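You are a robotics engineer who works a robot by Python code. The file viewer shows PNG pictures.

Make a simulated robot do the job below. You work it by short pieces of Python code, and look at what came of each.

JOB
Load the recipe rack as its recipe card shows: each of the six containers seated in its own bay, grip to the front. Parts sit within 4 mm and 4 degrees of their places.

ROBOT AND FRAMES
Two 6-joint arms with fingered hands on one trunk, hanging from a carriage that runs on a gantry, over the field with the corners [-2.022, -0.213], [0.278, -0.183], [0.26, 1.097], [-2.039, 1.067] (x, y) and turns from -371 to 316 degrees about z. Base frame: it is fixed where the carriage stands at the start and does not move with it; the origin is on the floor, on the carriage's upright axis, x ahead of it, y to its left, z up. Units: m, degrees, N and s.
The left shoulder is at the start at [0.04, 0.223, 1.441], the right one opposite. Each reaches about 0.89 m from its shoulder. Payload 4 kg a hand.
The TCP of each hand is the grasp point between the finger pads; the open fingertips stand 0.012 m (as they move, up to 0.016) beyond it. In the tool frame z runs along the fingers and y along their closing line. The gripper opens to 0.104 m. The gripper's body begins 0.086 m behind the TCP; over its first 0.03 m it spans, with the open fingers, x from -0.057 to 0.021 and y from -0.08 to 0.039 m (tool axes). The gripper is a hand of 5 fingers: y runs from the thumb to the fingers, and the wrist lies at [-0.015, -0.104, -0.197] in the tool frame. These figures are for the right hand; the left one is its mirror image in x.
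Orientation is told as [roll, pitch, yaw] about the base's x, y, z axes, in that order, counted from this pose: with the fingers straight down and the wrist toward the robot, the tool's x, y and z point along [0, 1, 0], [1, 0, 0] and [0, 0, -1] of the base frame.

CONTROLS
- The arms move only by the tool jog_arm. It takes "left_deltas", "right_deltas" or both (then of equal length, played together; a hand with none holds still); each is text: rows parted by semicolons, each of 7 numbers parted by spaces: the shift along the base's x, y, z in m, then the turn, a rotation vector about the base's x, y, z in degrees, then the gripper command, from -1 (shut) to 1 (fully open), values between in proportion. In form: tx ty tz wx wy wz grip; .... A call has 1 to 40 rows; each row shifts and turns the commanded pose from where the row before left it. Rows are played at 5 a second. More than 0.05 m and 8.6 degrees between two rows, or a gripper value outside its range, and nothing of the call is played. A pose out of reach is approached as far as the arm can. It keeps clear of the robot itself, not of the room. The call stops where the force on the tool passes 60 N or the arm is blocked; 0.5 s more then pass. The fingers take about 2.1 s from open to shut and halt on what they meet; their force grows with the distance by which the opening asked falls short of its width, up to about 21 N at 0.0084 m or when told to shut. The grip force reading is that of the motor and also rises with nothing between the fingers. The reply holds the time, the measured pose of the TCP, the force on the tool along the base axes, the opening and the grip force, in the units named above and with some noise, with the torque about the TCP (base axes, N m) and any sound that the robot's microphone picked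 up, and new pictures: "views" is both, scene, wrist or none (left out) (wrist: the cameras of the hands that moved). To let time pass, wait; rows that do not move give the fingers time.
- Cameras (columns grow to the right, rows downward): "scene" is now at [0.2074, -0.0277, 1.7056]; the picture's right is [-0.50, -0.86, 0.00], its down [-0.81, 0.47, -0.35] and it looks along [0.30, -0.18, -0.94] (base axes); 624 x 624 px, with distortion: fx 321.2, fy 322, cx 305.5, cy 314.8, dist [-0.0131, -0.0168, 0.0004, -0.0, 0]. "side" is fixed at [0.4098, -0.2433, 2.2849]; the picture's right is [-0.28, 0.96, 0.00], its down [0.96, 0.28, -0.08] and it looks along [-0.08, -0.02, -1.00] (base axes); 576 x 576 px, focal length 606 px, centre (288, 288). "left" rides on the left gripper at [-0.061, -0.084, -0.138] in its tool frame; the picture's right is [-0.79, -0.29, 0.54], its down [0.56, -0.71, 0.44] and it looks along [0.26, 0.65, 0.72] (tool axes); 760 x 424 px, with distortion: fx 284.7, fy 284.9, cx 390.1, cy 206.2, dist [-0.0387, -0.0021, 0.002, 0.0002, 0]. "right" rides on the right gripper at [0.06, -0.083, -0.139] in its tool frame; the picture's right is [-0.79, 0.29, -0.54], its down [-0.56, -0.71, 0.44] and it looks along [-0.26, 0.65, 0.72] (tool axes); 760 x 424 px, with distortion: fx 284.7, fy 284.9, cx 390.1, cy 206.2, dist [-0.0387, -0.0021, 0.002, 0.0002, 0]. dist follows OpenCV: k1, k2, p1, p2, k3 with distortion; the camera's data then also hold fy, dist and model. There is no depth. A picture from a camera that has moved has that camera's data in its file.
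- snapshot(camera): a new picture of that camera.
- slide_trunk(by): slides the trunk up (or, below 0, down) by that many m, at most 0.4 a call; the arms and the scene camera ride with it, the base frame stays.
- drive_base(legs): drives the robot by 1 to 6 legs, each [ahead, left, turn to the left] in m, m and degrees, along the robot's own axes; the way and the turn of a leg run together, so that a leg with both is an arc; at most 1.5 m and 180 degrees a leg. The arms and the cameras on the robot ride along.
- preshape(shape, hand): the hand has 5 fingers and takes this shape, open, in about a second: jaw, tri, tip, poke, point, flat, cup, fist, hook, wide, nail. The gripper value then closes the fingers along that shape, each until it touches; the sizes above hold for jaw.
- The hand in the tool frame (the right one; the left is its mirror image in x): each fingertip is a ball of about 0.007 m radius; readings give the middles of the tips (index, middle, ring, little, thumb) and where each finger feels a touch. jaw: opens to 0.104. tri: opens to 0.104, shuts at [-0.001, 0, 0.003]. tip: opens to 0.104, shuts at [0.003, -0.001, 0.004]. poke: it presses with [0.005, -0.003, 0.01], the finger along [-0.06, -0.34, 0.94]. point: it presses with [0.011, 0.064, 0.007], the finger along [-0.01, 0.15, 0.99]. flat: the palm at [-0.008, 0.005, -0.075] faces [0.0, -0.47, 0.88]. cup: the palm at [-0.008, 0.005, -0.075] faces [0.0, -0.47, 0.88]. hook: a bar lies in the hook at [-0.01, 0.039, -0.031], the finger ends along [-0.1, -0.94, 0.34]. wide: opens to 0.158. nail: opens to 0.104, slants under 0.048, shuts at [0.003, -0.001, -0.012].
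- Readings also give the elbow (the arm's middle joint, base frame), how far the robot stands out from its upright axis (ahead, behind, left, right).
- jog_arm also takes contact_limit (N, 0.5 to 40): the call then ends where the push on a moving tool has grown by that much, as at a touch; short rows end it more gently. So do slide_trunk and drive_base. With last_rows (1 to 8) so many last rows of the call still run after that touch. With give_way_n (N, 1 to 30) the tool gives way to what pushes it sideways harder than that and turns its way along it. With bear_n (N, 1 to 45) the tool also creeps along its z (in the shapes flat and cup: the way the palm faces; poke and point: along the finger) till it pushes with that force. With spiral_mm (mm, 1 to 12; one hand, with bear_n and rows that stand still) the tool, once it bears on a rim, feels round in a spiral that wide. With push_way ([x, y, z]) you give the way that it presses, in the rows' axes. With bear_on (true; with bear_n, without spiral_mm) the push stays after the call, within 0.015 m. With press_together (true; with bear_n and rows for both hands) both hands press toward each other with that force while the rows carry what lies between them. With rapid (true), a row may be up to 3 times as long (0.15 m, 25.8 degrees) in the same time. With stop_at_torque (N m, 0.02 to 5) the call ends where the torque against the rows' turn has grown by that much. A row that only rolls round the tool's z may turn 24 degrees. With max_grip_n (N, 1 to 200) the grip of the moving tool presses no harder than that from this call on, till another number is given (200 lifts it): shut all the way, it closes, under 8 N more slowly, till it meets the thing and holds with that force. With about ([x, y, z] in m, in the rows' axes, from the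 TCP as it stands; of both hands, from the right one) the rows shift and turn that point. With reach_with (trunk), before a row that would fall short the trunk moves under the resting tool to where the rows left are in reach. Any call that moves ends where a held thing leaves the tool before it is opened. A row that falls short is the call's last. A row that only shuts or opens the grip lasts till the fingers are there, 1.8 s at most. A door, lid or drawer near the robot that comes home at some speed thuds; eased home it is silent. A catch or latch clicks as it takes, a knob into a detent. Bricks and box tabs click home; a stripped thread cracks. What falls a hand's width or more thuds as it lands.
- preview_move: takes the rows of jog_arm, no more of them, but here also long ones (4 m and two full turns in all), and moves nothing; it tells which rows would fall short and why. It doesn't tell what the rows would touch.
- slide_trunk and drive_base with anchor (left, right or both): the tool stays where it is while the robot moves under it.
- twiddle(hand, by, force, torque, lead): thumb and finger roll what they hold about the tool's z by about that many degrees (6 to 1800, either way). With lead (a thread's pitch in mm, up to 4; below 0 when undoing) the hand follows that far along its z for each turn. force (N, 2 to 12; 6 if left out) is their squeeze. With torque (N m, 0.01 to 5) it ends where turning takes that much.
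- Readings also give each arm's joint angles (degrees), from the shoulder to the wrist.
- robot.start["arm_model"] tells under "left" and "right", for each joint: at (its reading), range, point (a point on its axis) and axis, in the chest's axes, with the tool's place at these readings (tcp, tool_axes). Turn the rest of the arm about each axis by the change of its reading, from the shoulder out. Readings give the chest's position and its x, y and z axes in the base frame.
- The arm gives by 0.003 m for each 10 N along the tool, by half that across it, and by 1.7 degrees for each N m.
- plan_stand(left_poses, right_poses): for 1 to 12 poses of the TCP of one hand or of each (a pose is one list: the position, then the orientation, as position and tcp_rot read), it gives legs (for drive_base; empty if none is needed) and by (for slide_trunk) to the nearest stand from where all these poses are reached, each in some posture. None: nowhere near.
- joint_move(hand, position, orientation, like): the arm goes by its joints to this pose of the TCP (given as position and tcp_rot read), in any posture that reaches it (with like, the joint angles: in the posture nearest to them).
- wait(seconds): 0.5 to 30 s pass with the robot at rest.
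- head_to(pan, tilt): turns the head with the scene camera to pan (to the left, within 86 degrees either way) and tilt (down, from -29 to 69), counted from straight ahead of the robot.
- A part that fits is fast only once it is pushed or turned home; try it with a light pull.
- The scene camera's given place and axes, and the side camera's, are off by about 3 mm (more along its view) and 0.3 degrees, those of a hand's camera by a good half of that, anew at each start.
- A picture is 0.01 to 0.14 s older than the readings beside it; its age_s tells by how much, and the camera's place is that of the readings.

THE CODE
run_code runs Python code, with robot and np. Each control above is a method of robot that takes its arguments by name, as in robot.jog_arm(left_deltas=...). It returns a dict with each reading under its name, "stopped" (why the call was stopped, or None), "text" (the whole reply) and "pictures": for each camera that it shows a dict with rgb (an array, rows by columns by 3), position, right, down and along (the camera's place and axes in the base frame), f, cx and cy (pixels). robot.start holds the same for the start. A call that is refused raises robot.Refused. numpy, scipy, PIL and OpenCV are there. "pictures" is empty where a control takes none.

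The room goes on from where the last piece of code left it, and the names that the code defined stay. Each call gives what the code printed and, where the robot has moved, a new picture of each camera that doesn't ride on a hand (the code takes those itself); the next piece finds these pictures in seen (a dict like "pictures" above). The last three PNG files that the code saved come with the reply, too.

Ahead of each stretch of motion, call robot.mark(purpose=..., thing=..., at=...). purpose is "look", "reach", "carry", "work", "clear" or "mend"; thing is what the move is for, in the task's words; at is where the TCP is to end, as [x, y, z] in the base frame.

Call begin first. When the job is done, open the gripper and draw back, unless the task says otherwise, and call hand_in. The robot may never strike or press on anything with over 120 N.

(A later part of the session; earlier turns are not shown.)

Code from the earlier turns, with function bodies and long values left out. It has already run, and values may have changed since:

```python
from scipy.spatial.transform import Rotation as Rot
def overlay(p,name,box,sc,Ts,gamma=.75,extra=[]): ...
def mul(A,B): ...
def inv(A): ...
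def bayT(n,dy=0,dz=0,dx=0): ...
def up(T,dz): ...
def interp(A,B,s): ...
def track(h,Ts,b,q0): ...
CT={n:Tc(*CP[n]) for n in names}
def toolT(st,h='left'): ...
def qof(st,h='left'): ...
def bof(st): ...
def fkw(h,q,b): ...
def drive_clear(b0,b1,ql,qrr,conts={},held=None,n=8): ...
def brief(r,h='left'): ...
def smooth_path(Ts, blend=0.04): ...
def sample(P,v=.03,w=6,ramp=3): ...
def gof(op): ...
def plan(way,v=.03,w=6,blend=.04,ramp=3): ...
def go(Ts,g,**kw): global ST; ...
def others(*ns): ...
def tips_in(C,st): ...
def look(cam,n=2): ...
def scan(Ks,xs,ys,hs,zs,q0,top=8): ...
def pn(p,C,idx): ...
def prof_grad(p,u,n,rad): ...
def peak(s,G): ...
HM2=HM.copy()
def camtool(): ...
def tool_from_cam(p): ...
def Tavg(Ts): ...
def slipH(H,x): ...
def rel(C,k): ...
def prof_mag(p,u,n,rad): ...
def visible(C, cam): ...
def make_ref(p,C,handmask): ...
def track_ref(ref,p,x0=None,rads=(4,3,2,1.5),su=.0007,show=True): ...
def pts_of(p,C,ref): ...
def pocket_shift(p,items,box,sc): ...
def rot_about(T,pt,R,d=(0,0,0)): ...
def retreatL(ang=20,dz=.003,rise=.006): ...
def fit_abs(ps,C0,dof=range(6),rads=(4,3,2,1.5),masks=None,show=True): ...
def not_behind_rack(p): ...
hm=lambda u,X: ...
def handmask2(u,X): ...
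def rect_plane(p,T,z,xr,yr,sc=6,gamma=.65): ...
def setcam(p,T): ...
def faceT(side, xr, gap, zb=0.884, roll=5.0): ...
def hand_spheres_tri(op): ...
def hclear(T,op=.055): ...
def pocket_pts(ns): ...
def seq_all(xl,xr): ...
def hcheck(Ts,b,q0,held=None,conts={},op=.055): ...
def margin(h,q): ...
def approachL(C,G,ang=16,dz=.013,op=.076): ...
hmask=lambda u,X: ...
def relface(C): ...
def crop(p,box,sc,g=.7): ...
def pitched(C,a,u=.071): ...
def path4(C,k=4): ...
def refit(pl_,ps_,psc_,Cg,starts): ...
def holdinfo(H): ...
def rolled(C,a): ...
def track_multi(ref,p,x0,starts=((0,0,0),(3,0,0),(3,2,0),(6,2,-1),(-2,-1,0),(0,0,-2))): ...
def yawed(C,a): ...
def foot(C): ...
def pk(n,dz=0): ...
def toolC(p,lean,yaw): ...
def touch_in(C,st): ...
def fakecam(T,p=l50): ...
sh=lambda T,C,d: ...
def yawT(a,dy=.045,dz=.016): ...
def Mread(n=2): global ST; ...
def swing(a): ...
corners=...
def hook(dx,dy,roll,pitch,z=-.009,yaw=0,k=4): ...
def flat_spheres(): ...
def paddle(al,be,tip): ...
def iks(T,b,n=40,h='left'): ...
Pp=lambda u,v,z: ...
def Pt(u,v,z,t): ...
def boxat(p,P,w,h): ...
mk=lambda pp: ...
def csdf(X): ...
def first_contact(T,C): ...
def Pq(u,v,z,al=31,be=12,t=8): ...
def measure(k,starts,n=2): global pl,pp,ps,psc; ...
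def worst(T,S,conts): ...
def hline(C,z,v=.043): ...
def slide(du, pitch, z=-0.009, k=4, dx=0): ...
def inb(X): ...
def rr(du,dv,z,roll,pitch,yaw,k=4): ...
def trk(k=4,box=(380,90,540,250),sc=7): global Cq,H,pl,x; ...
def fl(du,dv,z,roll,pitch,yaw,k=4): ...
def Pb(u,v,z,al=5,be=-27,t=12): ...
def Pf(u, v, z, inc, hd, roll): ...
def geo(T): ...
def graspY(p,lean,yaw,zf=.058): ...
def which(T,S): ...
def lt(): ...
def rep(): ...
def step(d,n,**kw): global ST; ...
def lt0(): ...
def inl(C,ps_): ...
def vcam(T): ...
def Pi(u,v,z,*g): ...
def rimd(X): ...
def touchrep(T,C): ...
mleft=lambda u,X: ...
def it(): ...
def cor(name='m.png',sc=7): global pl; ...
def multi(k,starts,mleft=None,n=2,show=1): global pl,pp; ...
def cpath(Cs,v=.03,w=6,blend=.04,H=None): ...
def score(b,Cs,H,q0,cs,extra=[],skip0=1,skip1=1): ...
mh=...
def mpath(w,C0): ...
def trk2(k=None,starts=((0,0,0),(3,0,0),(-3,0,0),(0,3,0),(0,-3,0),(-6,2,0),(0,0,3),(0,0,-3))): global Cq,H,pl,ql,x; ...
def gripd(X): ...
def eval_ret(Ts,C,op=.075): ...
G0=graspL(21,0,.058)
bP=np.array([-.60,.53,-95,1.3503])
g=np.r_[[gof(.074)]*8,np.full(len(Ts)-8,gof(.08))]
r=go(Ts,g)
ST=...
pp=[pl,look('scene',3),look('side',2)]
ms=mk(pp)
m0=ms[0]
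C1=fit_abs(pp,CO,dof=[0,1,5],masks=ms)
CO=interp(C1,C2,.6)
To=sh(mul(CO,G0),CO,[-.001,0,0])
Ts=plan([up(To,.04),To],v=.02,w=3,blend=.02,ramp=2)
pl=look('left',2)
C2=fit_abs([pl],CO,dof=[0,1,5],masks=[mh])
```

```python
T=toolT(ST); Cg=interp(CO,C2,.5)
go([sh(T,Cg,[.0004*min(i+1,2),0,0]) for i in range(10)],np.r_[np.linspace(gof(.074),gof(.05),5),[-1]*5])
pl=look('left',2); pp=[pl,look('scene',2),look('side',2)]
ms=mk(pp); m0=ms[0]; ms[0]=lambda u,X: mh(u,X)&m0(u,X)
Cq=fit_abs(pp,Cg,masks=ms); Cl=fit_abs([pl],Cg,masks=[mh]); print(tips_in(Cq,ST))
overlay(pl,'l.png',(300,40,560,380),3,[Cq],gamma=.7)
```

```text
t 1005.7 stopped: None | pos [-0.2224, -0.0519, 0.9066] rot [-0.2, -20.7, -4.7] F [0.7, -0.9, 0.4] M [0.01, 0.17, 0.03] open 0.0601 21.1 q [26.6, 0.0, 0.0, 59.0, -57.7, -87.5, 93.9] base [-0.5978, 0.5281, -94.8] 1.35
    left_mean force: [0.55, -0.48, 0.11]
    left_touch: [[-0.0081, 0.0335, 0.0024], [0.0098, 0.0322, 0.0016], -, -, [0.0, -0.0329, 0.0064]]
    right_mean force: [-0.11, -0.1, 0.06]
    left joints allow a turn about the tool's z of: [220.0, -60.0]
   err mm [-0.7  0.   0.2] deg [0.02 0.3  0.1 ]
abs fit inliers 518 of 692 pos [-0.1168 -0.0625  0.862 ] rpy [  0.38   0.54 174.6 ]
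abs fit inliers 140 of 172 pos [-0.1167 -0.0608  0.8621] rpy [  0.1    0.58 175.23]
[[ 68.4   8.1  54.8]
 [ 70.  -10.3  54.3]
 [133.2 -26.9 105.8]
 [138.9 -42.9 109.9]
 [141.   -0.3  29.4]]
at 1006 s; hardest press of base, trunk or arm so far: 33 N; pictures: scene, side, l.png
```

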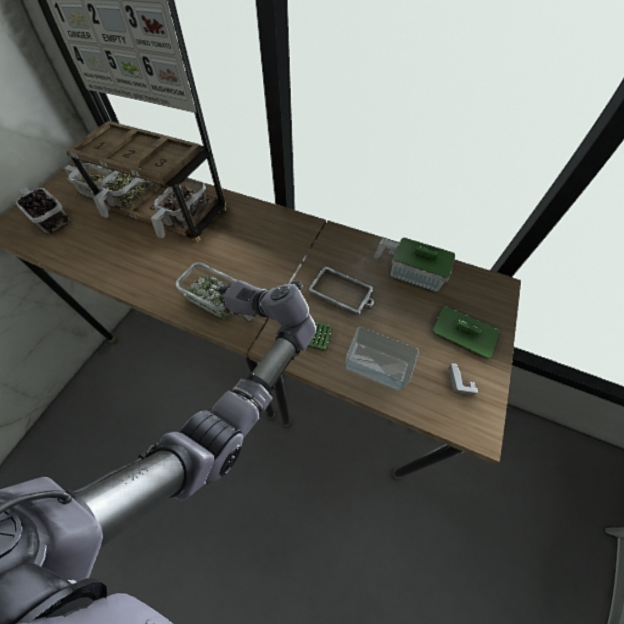

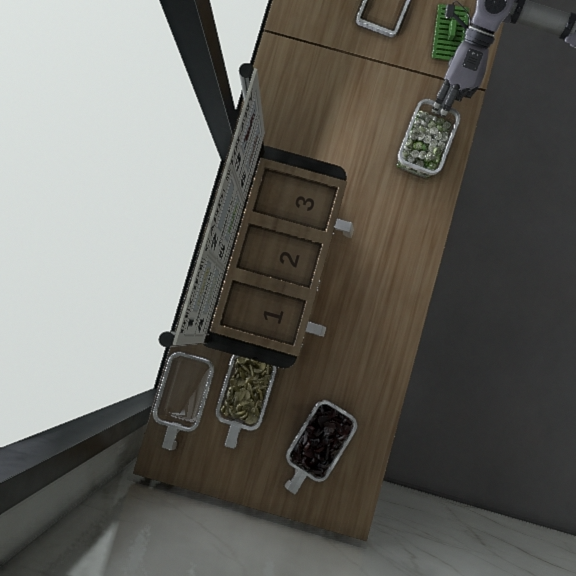

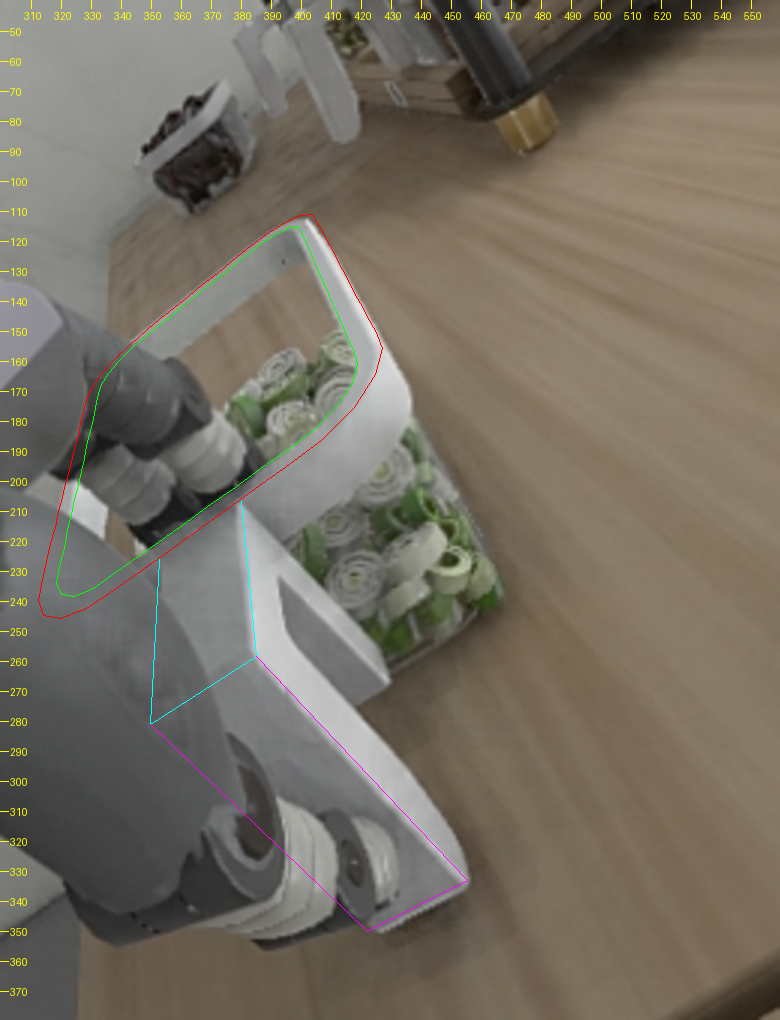

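```python
Cq=interp(Cq,Cl,.5); H=mul(inv(Cq),toolT(ST)); holdinfo(H); ref=make_ref(pl,Cq,HM2); x=np.zeros(6); print(len(ref['idx']))
K5=[mul(pitched(bayT(5,d,z),2),H) for d,z in((.25,.035),(.1,.02),(0,.01),(0,-.009))]
o2=scan(K5,np.arange(-.26,-.05,.04),np.arange(.42,.61,.04),(-100,-95,-90,-85,-80),[1.35],np.array([10,25,95,20,-45,0.]),top=10)
```

```text
p 20.1 yaw -0.3 lean 0.1 [ 0.1057 -0.0001  0.0456]
218
28 [ -0.22   0.5  -80.     1.35] [ 24.  18.  83.  30. -49. -14.] [ 47.  11.  43.  34. -35. -31.] [ 47.  11.  43.  34. -35. -31.]
28 [ -0.18   0.54 -90.     1.35] [ 17.  25.  87.  25. -46.  -0.] [ 40.  18.  51.  29. -35. -18.] [ 40.  18.  51.  29. -35. -18.]
26 [ -0.14   0.54 -85.     1.35] [ 22.  12.  86.  18. -49.  -6.] [ 44.   8.  48.  20. -33. -17.] [ 44.   8.  48.  20. -33. -17.]
26 [ -0.18   0.5  -80.     1.35] [ 22.  13.  87.  23. -51. -12.] [ 42.   8.  51.  25. -37. -23.] [ 42.   8.  51.  25. -37. -23.]
26 [ -0.18   0.54 -85.     1.35] [ 24.  18.  82.  24. -48.  -8.] [ 47.  12.  41.  29. -32. -25.] [ 47.  12.  41.  29. -32. -25.]
26 [ -0.22   0.46 -80.     1.35] [ 16.  22.  92.  31. -50. -10.] [ 36.  13.  61.  31. -41. -24.] [ 36.  13.  61.  31. -41. -24.]
25 [ -0.1    0.58 -95.     1.35] [ 18.  20.  88.  13. -47.   7.] [ 39.  15.  51.  16. -32.  -6.] [ 39.  15.  51.  16. -32.  -6.]
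25 [ -0.22   0.5  -85.     1.35] [ 17.  26.  88.  31. -47.  -6.] [ 39.  17.  53.  34. -37. -24.] [ 39.  17.  53.  34. -37. -24.]
25 [ -0.14   0.54 -95.     1.35] [ 10.  29.  94.  19. -45.  11.] [ 31.  20.  63.  22. -37.  -5.] [ 31.  20.  63.  22. -37.  -5.]
25 [ -0.14   0.58 -95.     1.35] [ 18.  25.  85.  20. -45.   6.] [ 42.  18.  47.  24. -31. -12.] [ 42.  18.  47.  24. -31. -12.]
at 1006 s; hardest press of base, trunk or arm so far: 33 N; pictures: none, as the robot has not moved
```

```python
bQ=np.array([-.18,.53,-90,1.35]); b0=bof(ST)
q5=track('left',K5,bQ,np.array([10,25,95,20,-45,0.])); print(q5.round(),[round(margin('left',q)) for q in q5])
Tn=fkw('left',q5[0],b0); Cn=mul(Tn,inv(H)); print(Cn[1],Rot.from_matrix(Cn[0]).as_euler('xyz',degrees=True))
Cup=up(pitched(Cq,1.5),.05)
Ts=sample(smooth_path([toolT(ST),mul(Cup,H),Tn],.03),.02,5,3)
r_=hcheck(Ts,b0,qof(ST),H,others('onion'),op=.06)
print(r_[0][::3].round())
print(drive_clear(b0,bQ,q5[0],qof(ST,'right'),others('onion'),H))
T5=sample(smooth_path([K5[0],mul(pitched(bayT(5,.1,.022),2),H),mul(pitched(bayT(5,0,.011),2),H)],.05),.025,4,3)
hcheck(T5,bQ,q5[0],H,others('onion'),op=.06);
```

```text
[[-21.  50. 116.  12. -34.  40.]
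 [ 15.  26.  90.  25. -46.   1.]
 [ 37.  19.  59.  27. -39. -14.]
 [ 37.  18.  56.  28. -36. -16.]] [27, 37, 31, 29]
[-0.2079 -0.0896  0.9445] [ 0.0001  2.0002 85.9894]
rows 23 margin 23 maxstep 5.6 end [-21.  50. 116.  12. -34.  40.] {'table': 0.027, 'c:table': 0.006}
[[ 27.  -0.  59. -58. -88.  93.]
 [ 25.  -0.  69. -59. -90.  85.]
 [ 17.   1.  84. -55. -80.  72.]
 [  9.   5.  96. -45. -72.  60.]
 [  2.  11. 105. -31. -65.  50.]
 [ -6.  21. 113. -15. -58.  43.]
 [-13.  36. 116.   1. -48.  40.]
 [-20.  49. 116.  11. -36.  40.]]
([-0.018625254789568307, 0.4181091869761451, 4.799999999999997], {'l:rack': 0.206, 'l:wall': 0.411, 'l:window': 0.503, 'l:table': 0.101, 'l:sprouts': 0.2, 'l:mush': 0.165, 'l:tomato': 0.264, 'l:ginger': 0.328, 'l:empty': 0.461, 'r:rack': 0.762, 'r:wall': 1.142, 'r:window': 0.547, 'r:table': 0.518, 'r:sprouts': 1.02, 'r:mush': 0.848, 'r:tomato': 1.101, 'r:ginger': 1.155, 'r:empty': 1.268, 'c:rack': 0.064, 'c:wall': 0.495, 'c:window': 0.359, 'c:table': 0.082, 'c:sprouts': 0.081, 'c:mush': 0.029, 'c:tomato': 0.216, 'c:ginger': 0.212, 'c:empty': 0.334, 'xmax': np.float64(-0.18)})
rows 14 margin 28 maxstep 6.9 end [ 37.  19.  59.  27. -39. -13.] {'rack': 0.019, 'table': 0.077, 'sprouts': 0.041, 'mush': 0.048, 'c:rack': 0.011, 'c:table': 0.058, 'c:sprouts': 0.015, 'c:mush': 0.015}
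at 1006 s; hardest press of base, trunk or arm so far: 33 N; pictures: none, as the robot has not moved
```

```python
robot.mark(purpose='carry',thing='spring onion container',at=mul(bayT(5,0,-.009),H)[1].round(3).tolist())
go(Ts,-1)
trk2()
overlay(pl,'l.png',(300,40,560,380),3,[Cq],gamma=.7)
```

```text
t 1010.9 stopped: None | pos [-0.2009, 0.0183, 0.9872] rot [0.4, -22.3, -93.9] F [0.1, 0.5, -2.7] M [0.31, -0.01, -0.01] open 0.0595 21.1 q [-21.7, 50.9, 0.0, 116.4, 11.7, -33.3, 40.8] base [-0.5978, 0.5281, -94.8] 1.3507
    left_touch: [[-0.0094, 0.0333, 0.0024], [0.0095, 0.0328, 0.003], -, -, [0.0008, -0.0326, 0.0067]]
    left joints allow a turn about the tool's z of: [30.0, -120.0]
   err mm [-0.6  1.   0.8] deg [-0.18 -0.31 -0.05]
track: inliers 167 of 218 slip mm [ 0.   0.1 -0.3] deg [ 0.22 -0.59 -0.12]
p 20.6 yaw -0.4 lean 0.3 [0.1047 0.     0.0466]
[-0.2087 -0.0875  0.9438] [-0.1  1.7 85.7]
at 1011 s; hardest press of base, trunk or arm so far: 33 N; pictures: scene, side, l.png
```

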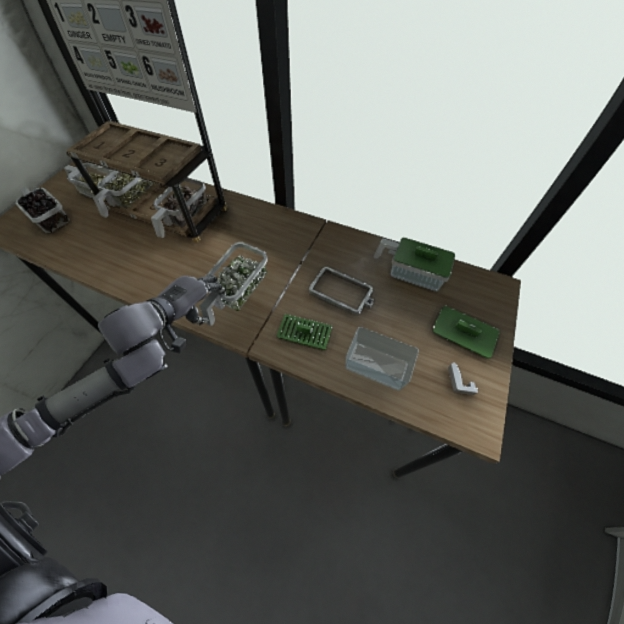

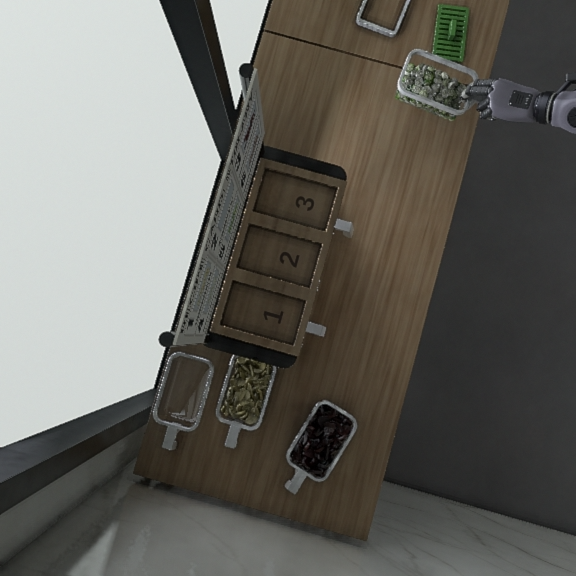

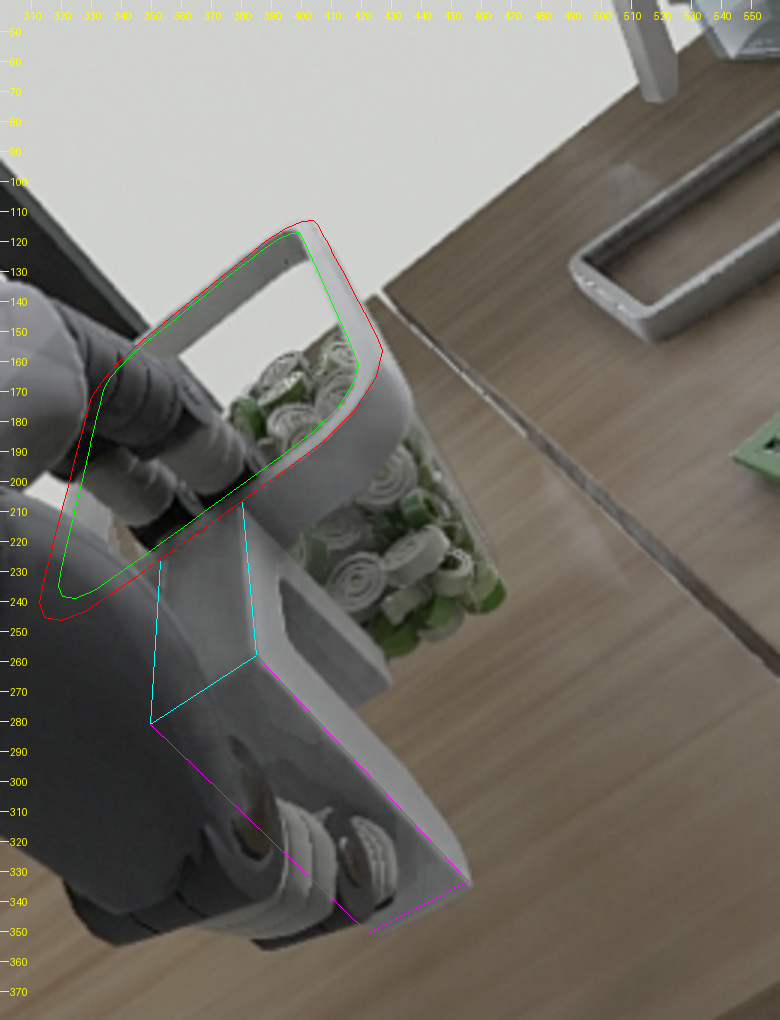

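```python
leg,res=drive_clear(bof(ST),bQ,qof(ST),qof(ST,'right'),others('onion'),H); print(leg,{k:v for k,v in res.items() if v<.08})
ST=robot.drive_base(legs=[leg]); brief(ST)
trk2(5)
pp=[pl,look('scene',2),look('side',2)]
ms=mk(pp); m0=ms[0]; ms[0]=lambda u,X: mh(u,X)&m0(u,X)
Ca=fit_abs(pp,Cq,masks=ms); rel(Ca,5)
overlay(pl,'l.png',(0,0,760,424),1.6,[Cq],gamma=.7,extra=[pk(5)])
```

```text
[-0.019212926916933402, 0.4201870146639922, 4.799999999999997] {'c:rack': 0.066, 'c:mush': 0.031, 'xmax': np.float64(-0.18)}
t 1013.8 stopped: None | pos [0.2614, 0.055, 0.987] rot [0.2, -22.5, -89.0] F [-0.4, -0.6, -3.1] M [0.29, -0.01, 0.01] open 0.0603 21.0 q [-21.8, 51.0, 0.0, 116.2, 11.6, -32.9, 41.2] base [-0.1814, 0.5297, -89.9] 1.3504
    left_touch: [[-0.0094, 0.0333, 0.0015], [0.0108, 0.0325, 0.0023], -, -, [-0.0005, -0.0348, 0.0061]]
track: inliers 160 of 218 slip mm [-0.2 -0.3 -1.4] deg [-0.05 -0.18  0.17]
p 20.3 yaw -0.2 lean 0.0 [0.1056 0.0008 0.0491]
vs bay 5 : out 251.4  right -3.0  up 34.9 mm; roll -0.15 pitch 2.16 yaw 0.05
[[317.3, 36.0, 32.3], [185.4, 35.9, 37.3], [317.4, -42.0, 32.5], [185.5, -42.1, 37.5]]
abs fit inliers 597 of 774 pos [ 0.2647 -0.0527  0.9426] rpy [-0.49  1.84 91.34]
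vs bay 5 : out 251.0  right -3.9  up 35.6 mm; roll -0.49 pitch 1.84 yaw 0.55
at 1014 s; hardest press of base, trunk or arm so far: 33 N; pictures: scene, side, l.png
```

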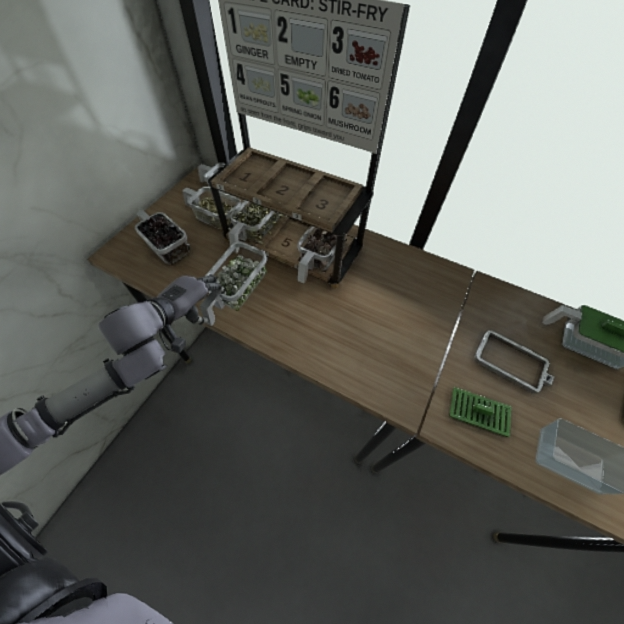

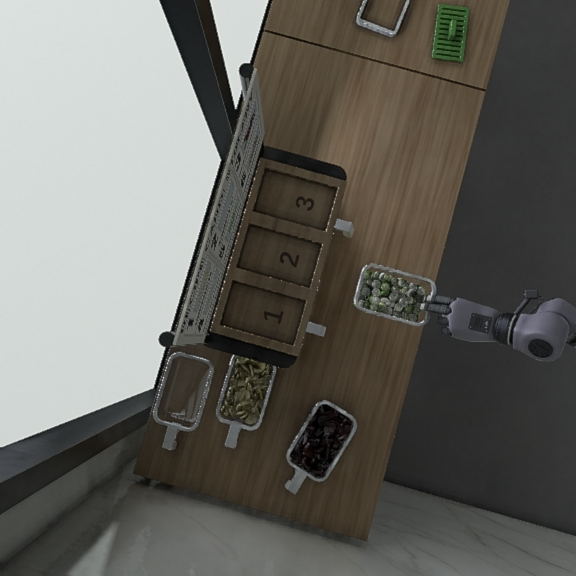

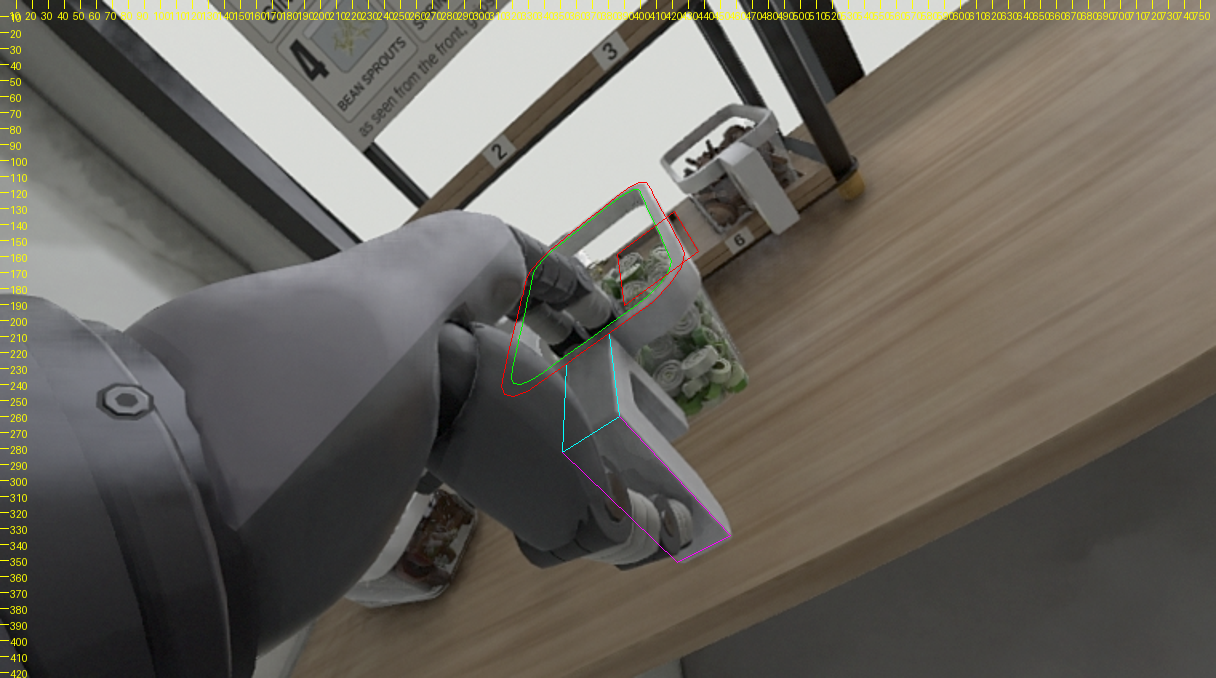

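```python
Cm=interp(Cq,Ca,.6); H=mul(inv(Cm),toolT(ST)); ref=make_ref(pl,Cm,HM2); x=np.zeros(6)
Ts=plan([mul(pitched(bayT(5,.17,.026),2),H),mul(pitched(bayT(5,.05,.014),1.8),H),mul(pitched(bayT(5,0,.007),1.5),H)],v=.022,w=3,blend=.04,ramp=3)
r_=hcheck(Ts,bof(ST),qof(ST),H,others('onion'),op=.06)
if r_ is not None:
    go(Ts,-1)
    trk2(5)
    pp=[pl,look('scene',2),look('side',1)]
    ms=mk(pp); m0=ms[0]; ms[0]=lambda u,X: mh(u,X)&m0(u,X)
    Ca=fit_abs(pp,Cq,masks=ms); rel(Ca,5)
    overlay(pl,'l.png',(300,40,560,380),3,[Cq],gamma=.65,extra=[pk(5),foot(Cq)])
```

```text
rows 15 margin 28 maxstep 6.5 end [ 37.  19.  59.  27. -39. -14.] {'rack': 0.019, 'table': 0.076, 'sprouts': 0.04, 'mush': 0.047, 'c:rack': 0.007, 'c:table': 0.054, 'c:sprouts': 0.013, 'c:mush': 0.013}
t 1017.4 stopped: None | pos [0.2625, -0.1964, 0.9611] rot [-0.2, -21.7, -89.2] F [0.3, -0.6, -2.7] M [0.28, -0.03, -0.02] open 0.0597 21.3 q [37.0, 18.8, 0.0, 59.0, 27.3, -39.5, -14.1] base [-0.1809, 0.5297, -89.9] 1.3504
    left_touch: [[-0.009, 0.0333, 0.002], [0.01, 0.0323, 0.0033], -, -, [0.0001, -0.0334, 0.0067]]
    left joints allow a turn about the tool's z of: [40.0, -90.0]
   err mm [ 0.2  0.1 -0.3] deg [0.33 0.02 0.01]
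track: inliers 195 of 206 slip mm [ 0.1 -0.2 -0.3] deg [-0.09  0.33  0.09]
p 19.9 yaw 0.1 lean -0.3 [0.1042 0.001  0.046 ]
vs bay 5 : out 1.7  right -1.2  up 11.3 mm; roll -0.15 pitch 1.75 yaw 0.21
[[67.6, 38.1, 9.1], [-64.4, 37.6, 13.2], [67.8, -39.9, 9.3], [-64.1, -40.4, 13.4]]
abs fit inliers 233 of 347 pos [ 0.2659 -0.2994  0.9195] rpy [-0.35  1.34 91.74]
vs bay 5 : out 4.3  right -1.6  up 12.5 mm; roll -0.35 pitch 1.34 yaw 0.95
at 1017 s; hardest press of base, trunk or arm so far: 33 N; pictures: scene, side, l.png
```

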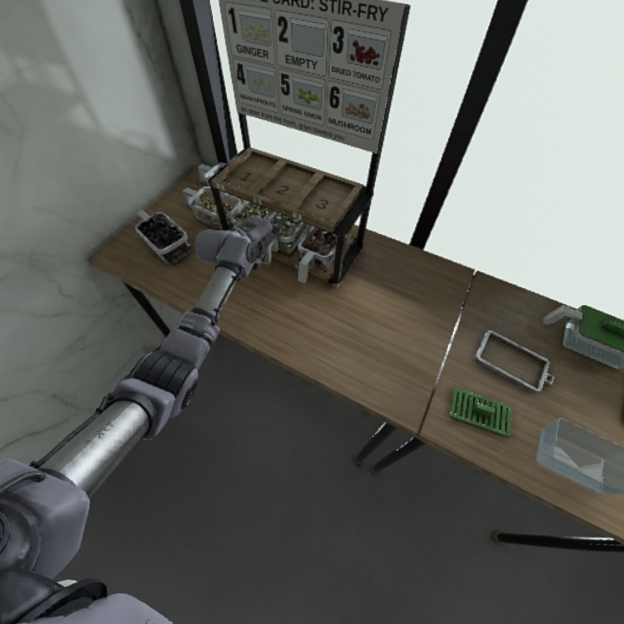

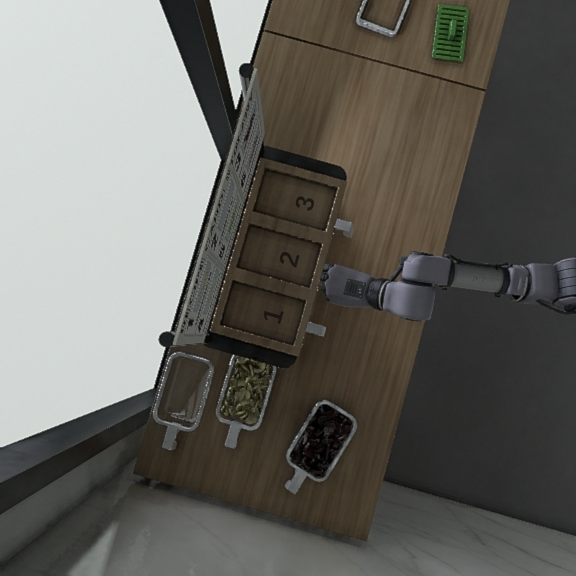

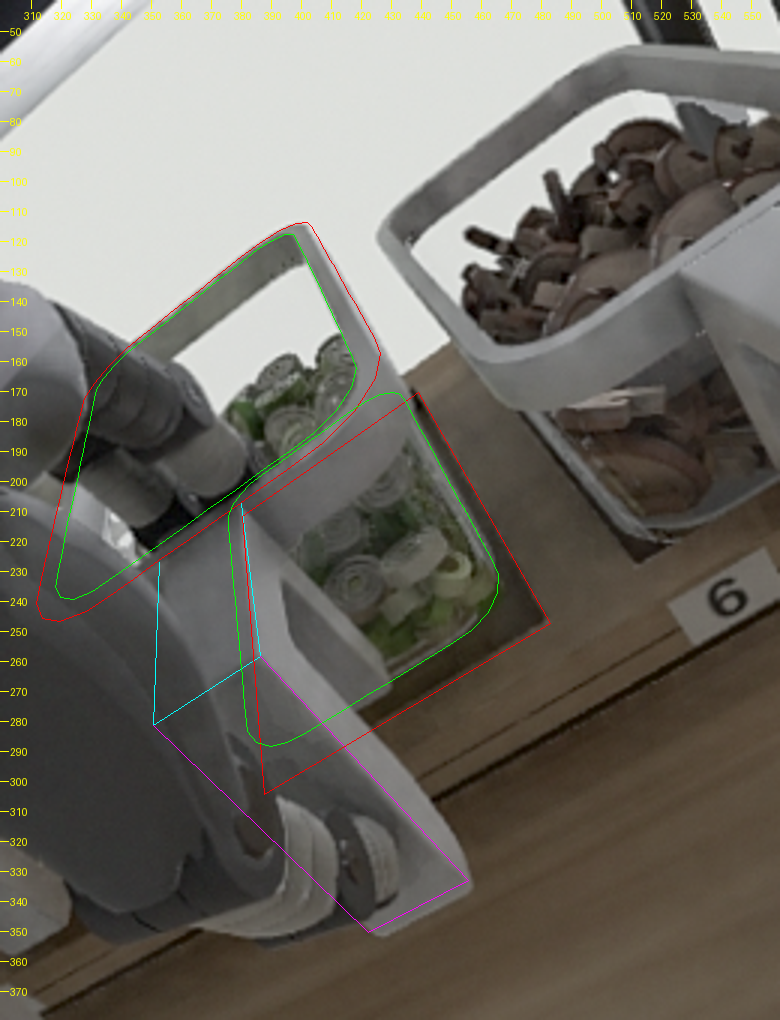

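```python
Cm=interp(Cq,Ca,.3); H=mul(inv(Cm),toolT(ST)); ref=make_ref(pl,Cm,HM2); x=np.zeros(6)
Ts=plan([mul(pitched(bayT(5,0,.005),1.),H),mul(pitched(bayT(5,0,-.0095),-.2),H)],v=.003,w=1,blend=.002,ramp=1)
r_=hcheck(Ts,bof(ST),qof(ST),H,others('onion'),op=.06)
go(Ts,-1,contact_limit=5)
trk2(5)
pp=[pl,look('scene',2),look('side',1)]
ms=mk(pp); m0=ms[0]; ms[0]=lambda u,X: mh(u,X)&m0(u,X)
Ca=fit_abs(pp,Cq,masks=ms); rel(Ca,5); print(corners(Ca,5))
overlay(pl,'l.png',(300,40,560,380),3,[Cq],gamma=.65,extra=[pk(5)])
```

```text
rows 8 margin 31 maxstep 1.2 end [ 40.  18.  53.  29. -38. -17.] {'rack': 0.02, 'table': 0.059, 'sprouts': 0.025, 'mush': 0.045, 'c:rack': -0.009, 'c:table': 0.037, 'c:sprouts': 0.013, 'c:mush': 0.013}
t 1019.6 stopped: stopped in row 8 (left hand): the force on the tool changed by as much as was asked; the commanded pose now lies on the row's line, as far along as the tool got | pos [0.2628, -0.1992, 0.9467] rot [-0.5, -20.7, -89.6] F [-0.2, 3.8, 0.5] M [0.12, 0.02, 0.02] open 0.0561 20.8 q [39.0, 18.5, 0.0, 54.2, 29.2, -38.2, -17.1] base [-0.1809, 0.5297, -89.9] 1.3504
    left_touch: [[-0.009, 0.0322, 0.003], [0.0097, 0.0318, 0.0026], -, -, [-0.0001, -0.0332, 0.0051]]
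    left joints allow a turn about the tool's z of: [30.0, -80.0]
    stopped in row 8 (left hand): the force on the tool changed by as much as was asked; the commanded pose now lies on the row's line, as far along as the tool got
   err mm [0.6 1.1 3.7] deg [-0.83  0.05 -0.07]
track: inliers 190 of 202 slip mm [ 0.6  0.1 -0.1] deg [0.15 1.71 0.39]
p 18.5 yaw 0.7 lean -0.1 [ 0.1041 -0.0005  0.046 ]
vs bay 5 : out -1.3  right 0.5  up -2.4 mm; roll 0.37 pitch 2.17 yaw 0.23
[[64.5, 39.7, -4.6], [-67.4, 39.2, 0.4], [64.8, -38.2, -5.1], [-67.1, -38.8, -0.1]]
abs fit inliers 253 of 361 pos [ 0.2642 -0.3026  0.9059] rpy [ 0.17  1.74 91.6 ]
vs bay 5 : out 1.1  right 0.1  up -1.1 mm; roll 0.17 pitch 1.74 yaw 0.81
[[66.5, 40.0, -3.0], [-65.4, 38.2, 1.0], [67.6, -37.9, -3.2], [-64.3, -39.8, 0.8]]
at 1020 s; hardest press of base, trunk or arm so far: 33 N; pictures: scene, side, l.png
```

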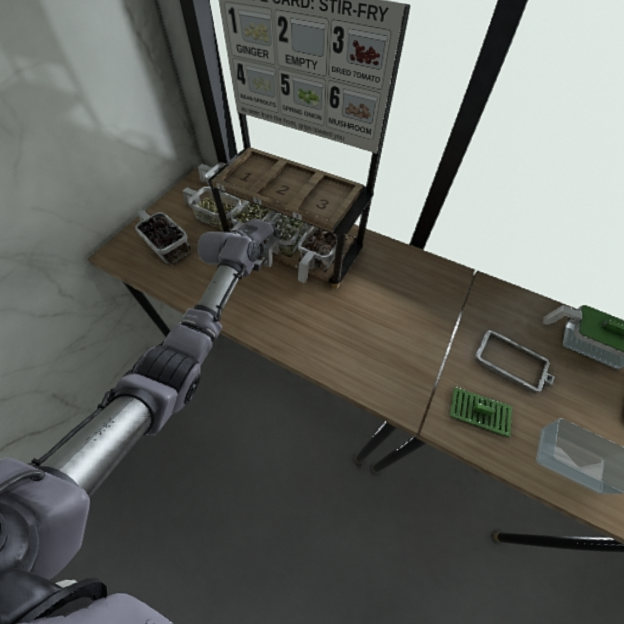

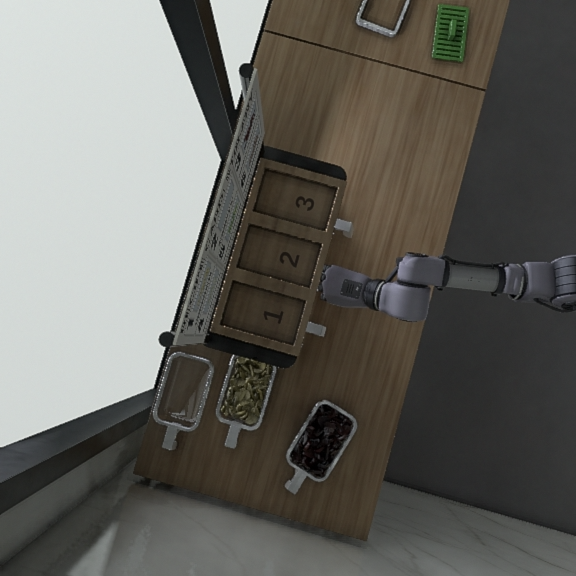

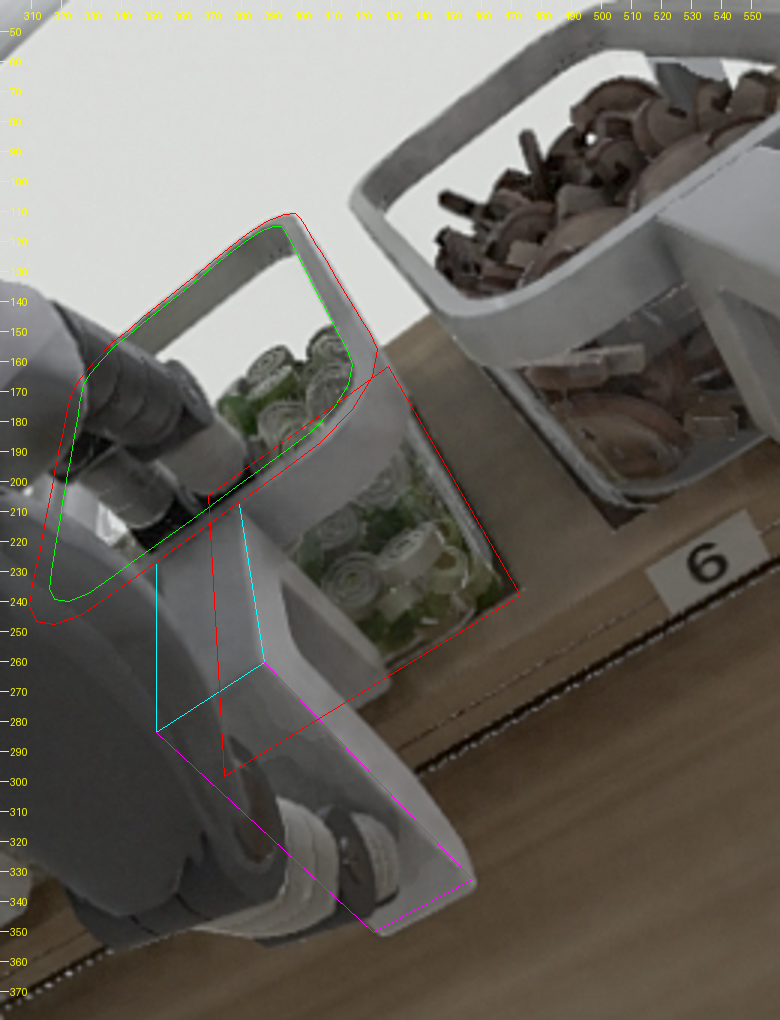

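```python
T=toolT(ST); B5_=bayT(5)
Ts=[sh(T,B5_,[.0013,0,0]),sh(T,B5_,[.0025,0,-.0005]),sh(T,B5_,[.0028,0,-.002]),sh(T,B5_,[.0028,0,-.0035])]
go(Ts+[Ts[-1]]*2,-1,contact_limit=7)
trk2(5)
pp=[pl,look('scene',2),look('side',1)]
ms=mk(pp); m0=ms[0]; ms[0]=lambda u,X: mh(u,X)&m0(u,X)
Ca=fit_abs(pp,Cq,masks=ms); rel(Ca,5); print(corners(Ca,5))
overlay(pl,'l.png',(300,40,560,380),3,[Cq],gamma=.65,extra=[pk(5)])
```

```text
t 1021.3 stopped: None | pos [0.2613, -0.1964, 0.9459] rot [-0.5, -20.5, -89.7] F [-0.9, 1.2, 2.3] M [0.2, 0.0, 0.01] open 0.0559 21.5 q [38.6, 18.4, 0.0, 54.7, 28.9, -38.5, -16.8] base [-0.1809, 0.5297, -89.9] 1.3504
    left_mean force: [-0.68, 1.57, 2.27]
    left_touch: [[-0.0097, 0.0329, 0.0032], [0.0099, 0.0329, 0.0039], -, -, [-0.0005, -0.0325, 0.0044]]
    right_mean force: [-0.23, 0.4, -0.22]
    left joints allow a turn about the tool's z of: [30.0, -90.0]
   err mm [-1.5  0.   2.7] deg [ 0.2  0.  -0.1]
track: inliers 192 of 202 slip mm [-0.2  0.2  0.3] deg [0.02 1.27 0.28]
p 19.1 yaw 0.7 lean -0.4 [0.1047 0.0007 0.0466]
vs bay 5 : out 1.5  right 0.6  up -5.2 mm; roll 0.13 pitch 1.36 yaw 0.18
[[67.4, 39.8, -6.7], [-64.5, 39.4, -3.5], [67.6, -38.2, -6.8], [-64.3, -38.6, -3.7]]
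abs fit inliers 266 of 384 pos [ 0.264  -0.3003  0.9029] rpy [-0.06  1.05 91.46]
vs bay 5 : out 3.4  right 0.3  up -4.1 mm; roll -0.06 pitch 1.05 yaw 0.67
[[69.0, 40.0, -5.4], [-63.0, 38.5, -3.0], [69.9, -37.9, -5.3], [-62.1, -39.5, -2.9]]
at 1021 s; hardest press of base, trunk or arm so far: 33 N; pictures: scene, side, l.png
```

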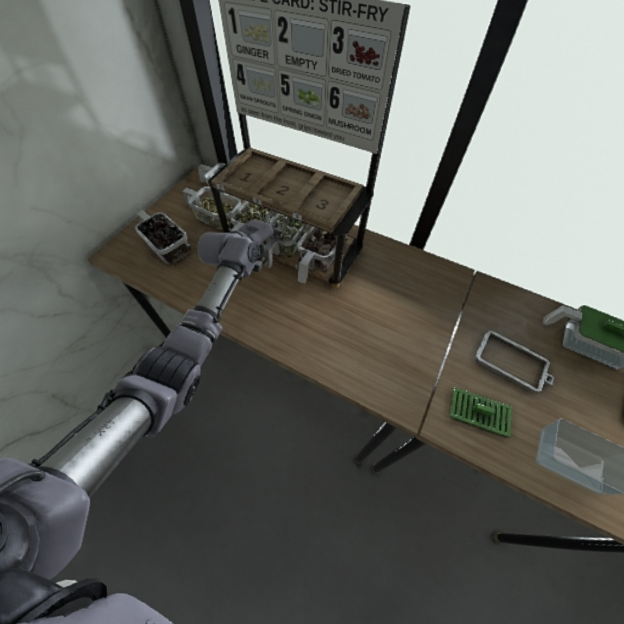

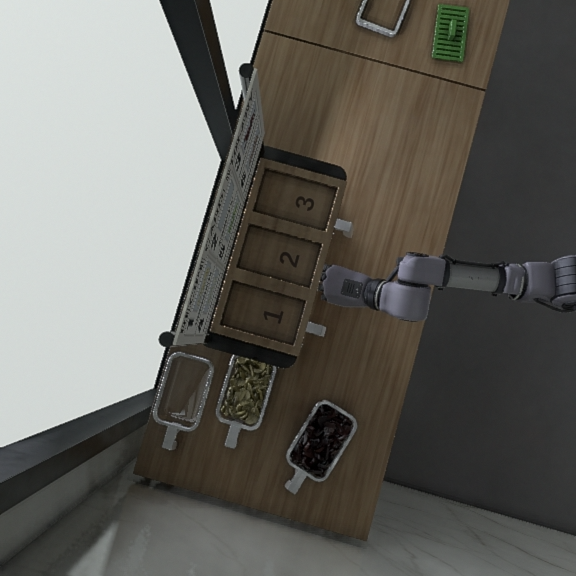

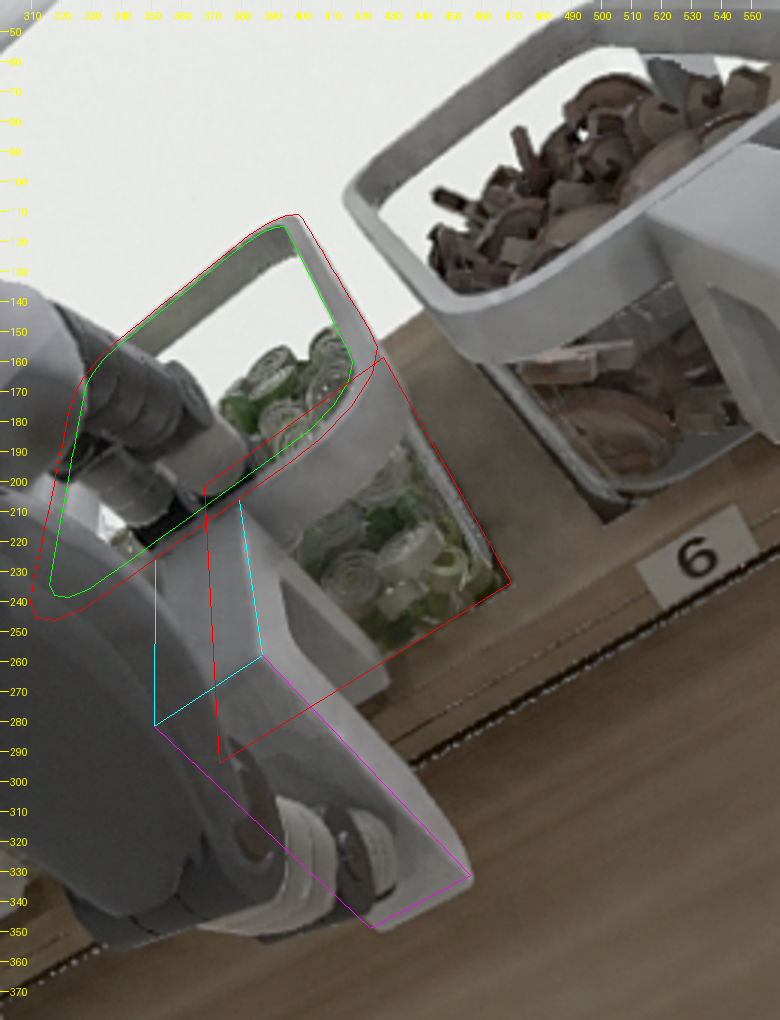

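```python
robot.mark(purpose='clear',thing='spring onion container',at=(toolT(ST)[1]+[0,.08,.04]).round(3).tolist())
T=toolT(ST)
go([T]*4,gof(.076))
pl=look('left',2); pp=[pl,look('scene',2),look('side',1)]
ms=mk(pp); m0=ms[0]; ms[0]=lambda u,X: mh(u,X)&m0(u,X)
for C0 in (Cq,bayT(5,0,-.008)):
    Ca=fit_abs(pp,C0,rads=(4,3,2,1.5),masks=ms,show=False); print(inl(Ca,pp),end=' '); rel(Ca,5); print(corners(Ca,5))
Cb=fit_abs(pp[:1],bayT(6,0,-.008),rads=(4,3,2,1.5),masks=ms[:1],show=False); rel(Cb,6); print(corners(Cb,6))
overlay(pl,'l.png',(300,20,660,380),2.8,[Ca,Cb],extra=[pk(5)],gamma=.65); print(tips_in(Ca,ST))
```

```text
t 1023.9 stopped: None | pos [0.2617, -0.1961, 0.945] rot [-0.4, -20.3, -89.6] F [0.1, 0.5, 0.1] M [0.0, 0.0, 0.01] open 0.0753 0.0 q [38.5, 18.4, 0.0, 55.0, 28.7, -38.9, -16.4] base [-0.1809, 0.5297, -89.9] 1.3504
    left_mean force: [0.04, -0.38, 0.04]
    right_mean force: [0.06, 0.11, 0.09]
    left joints allow a turn about the tool's z of: [30.0, -90.0]
   err mm [ 0.4  0.3 -0.9] deg [ 0.2  -0.09  0.13]
323 vs bay 5 : out 2.4  right 1.4  up -8.0 mm; roll 0.21 pitch -0.52 yaw -0.06
[[68.4, 40.4, -7.2], [-63.6, 40.5, -8.4], [68.3, -37.6, -7.5], [-63.7, -37.5, -8.7]]
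303 vs bay 5 : out 4.6  right 1.5  up -6.6 mm; roll -0.06 pitch -1.12 yaw 0.32
[[70.4, 40.9, -5.3], [-61.6, 40.2, -7.9], [70.8, -37.1, -5.2], [-61.1, -37.8, -7.8]]
vs bay 6 : out 3.0  right 1.6  up -7.3 mm; roll 0.94 pitch -0.49 yaw -0.49
[[69.3, 40.0, -6.1], [-62.7, 41.1, -7.2], [68.6, -38.0, -7.4], [-63.4, -36.9, -8.5]]
[[ 60.5   9.5  55.8]
 [ 60.8 -10.9  54.8]
 [130.1 -27.9  91.9]
 [135.3 -43.7  95.7]
 [145.3  -1.6  23. ]]
at 1024 s; hardest press of base, trunk or arm so far: 33 N; pictures: scene, side, l.png
```

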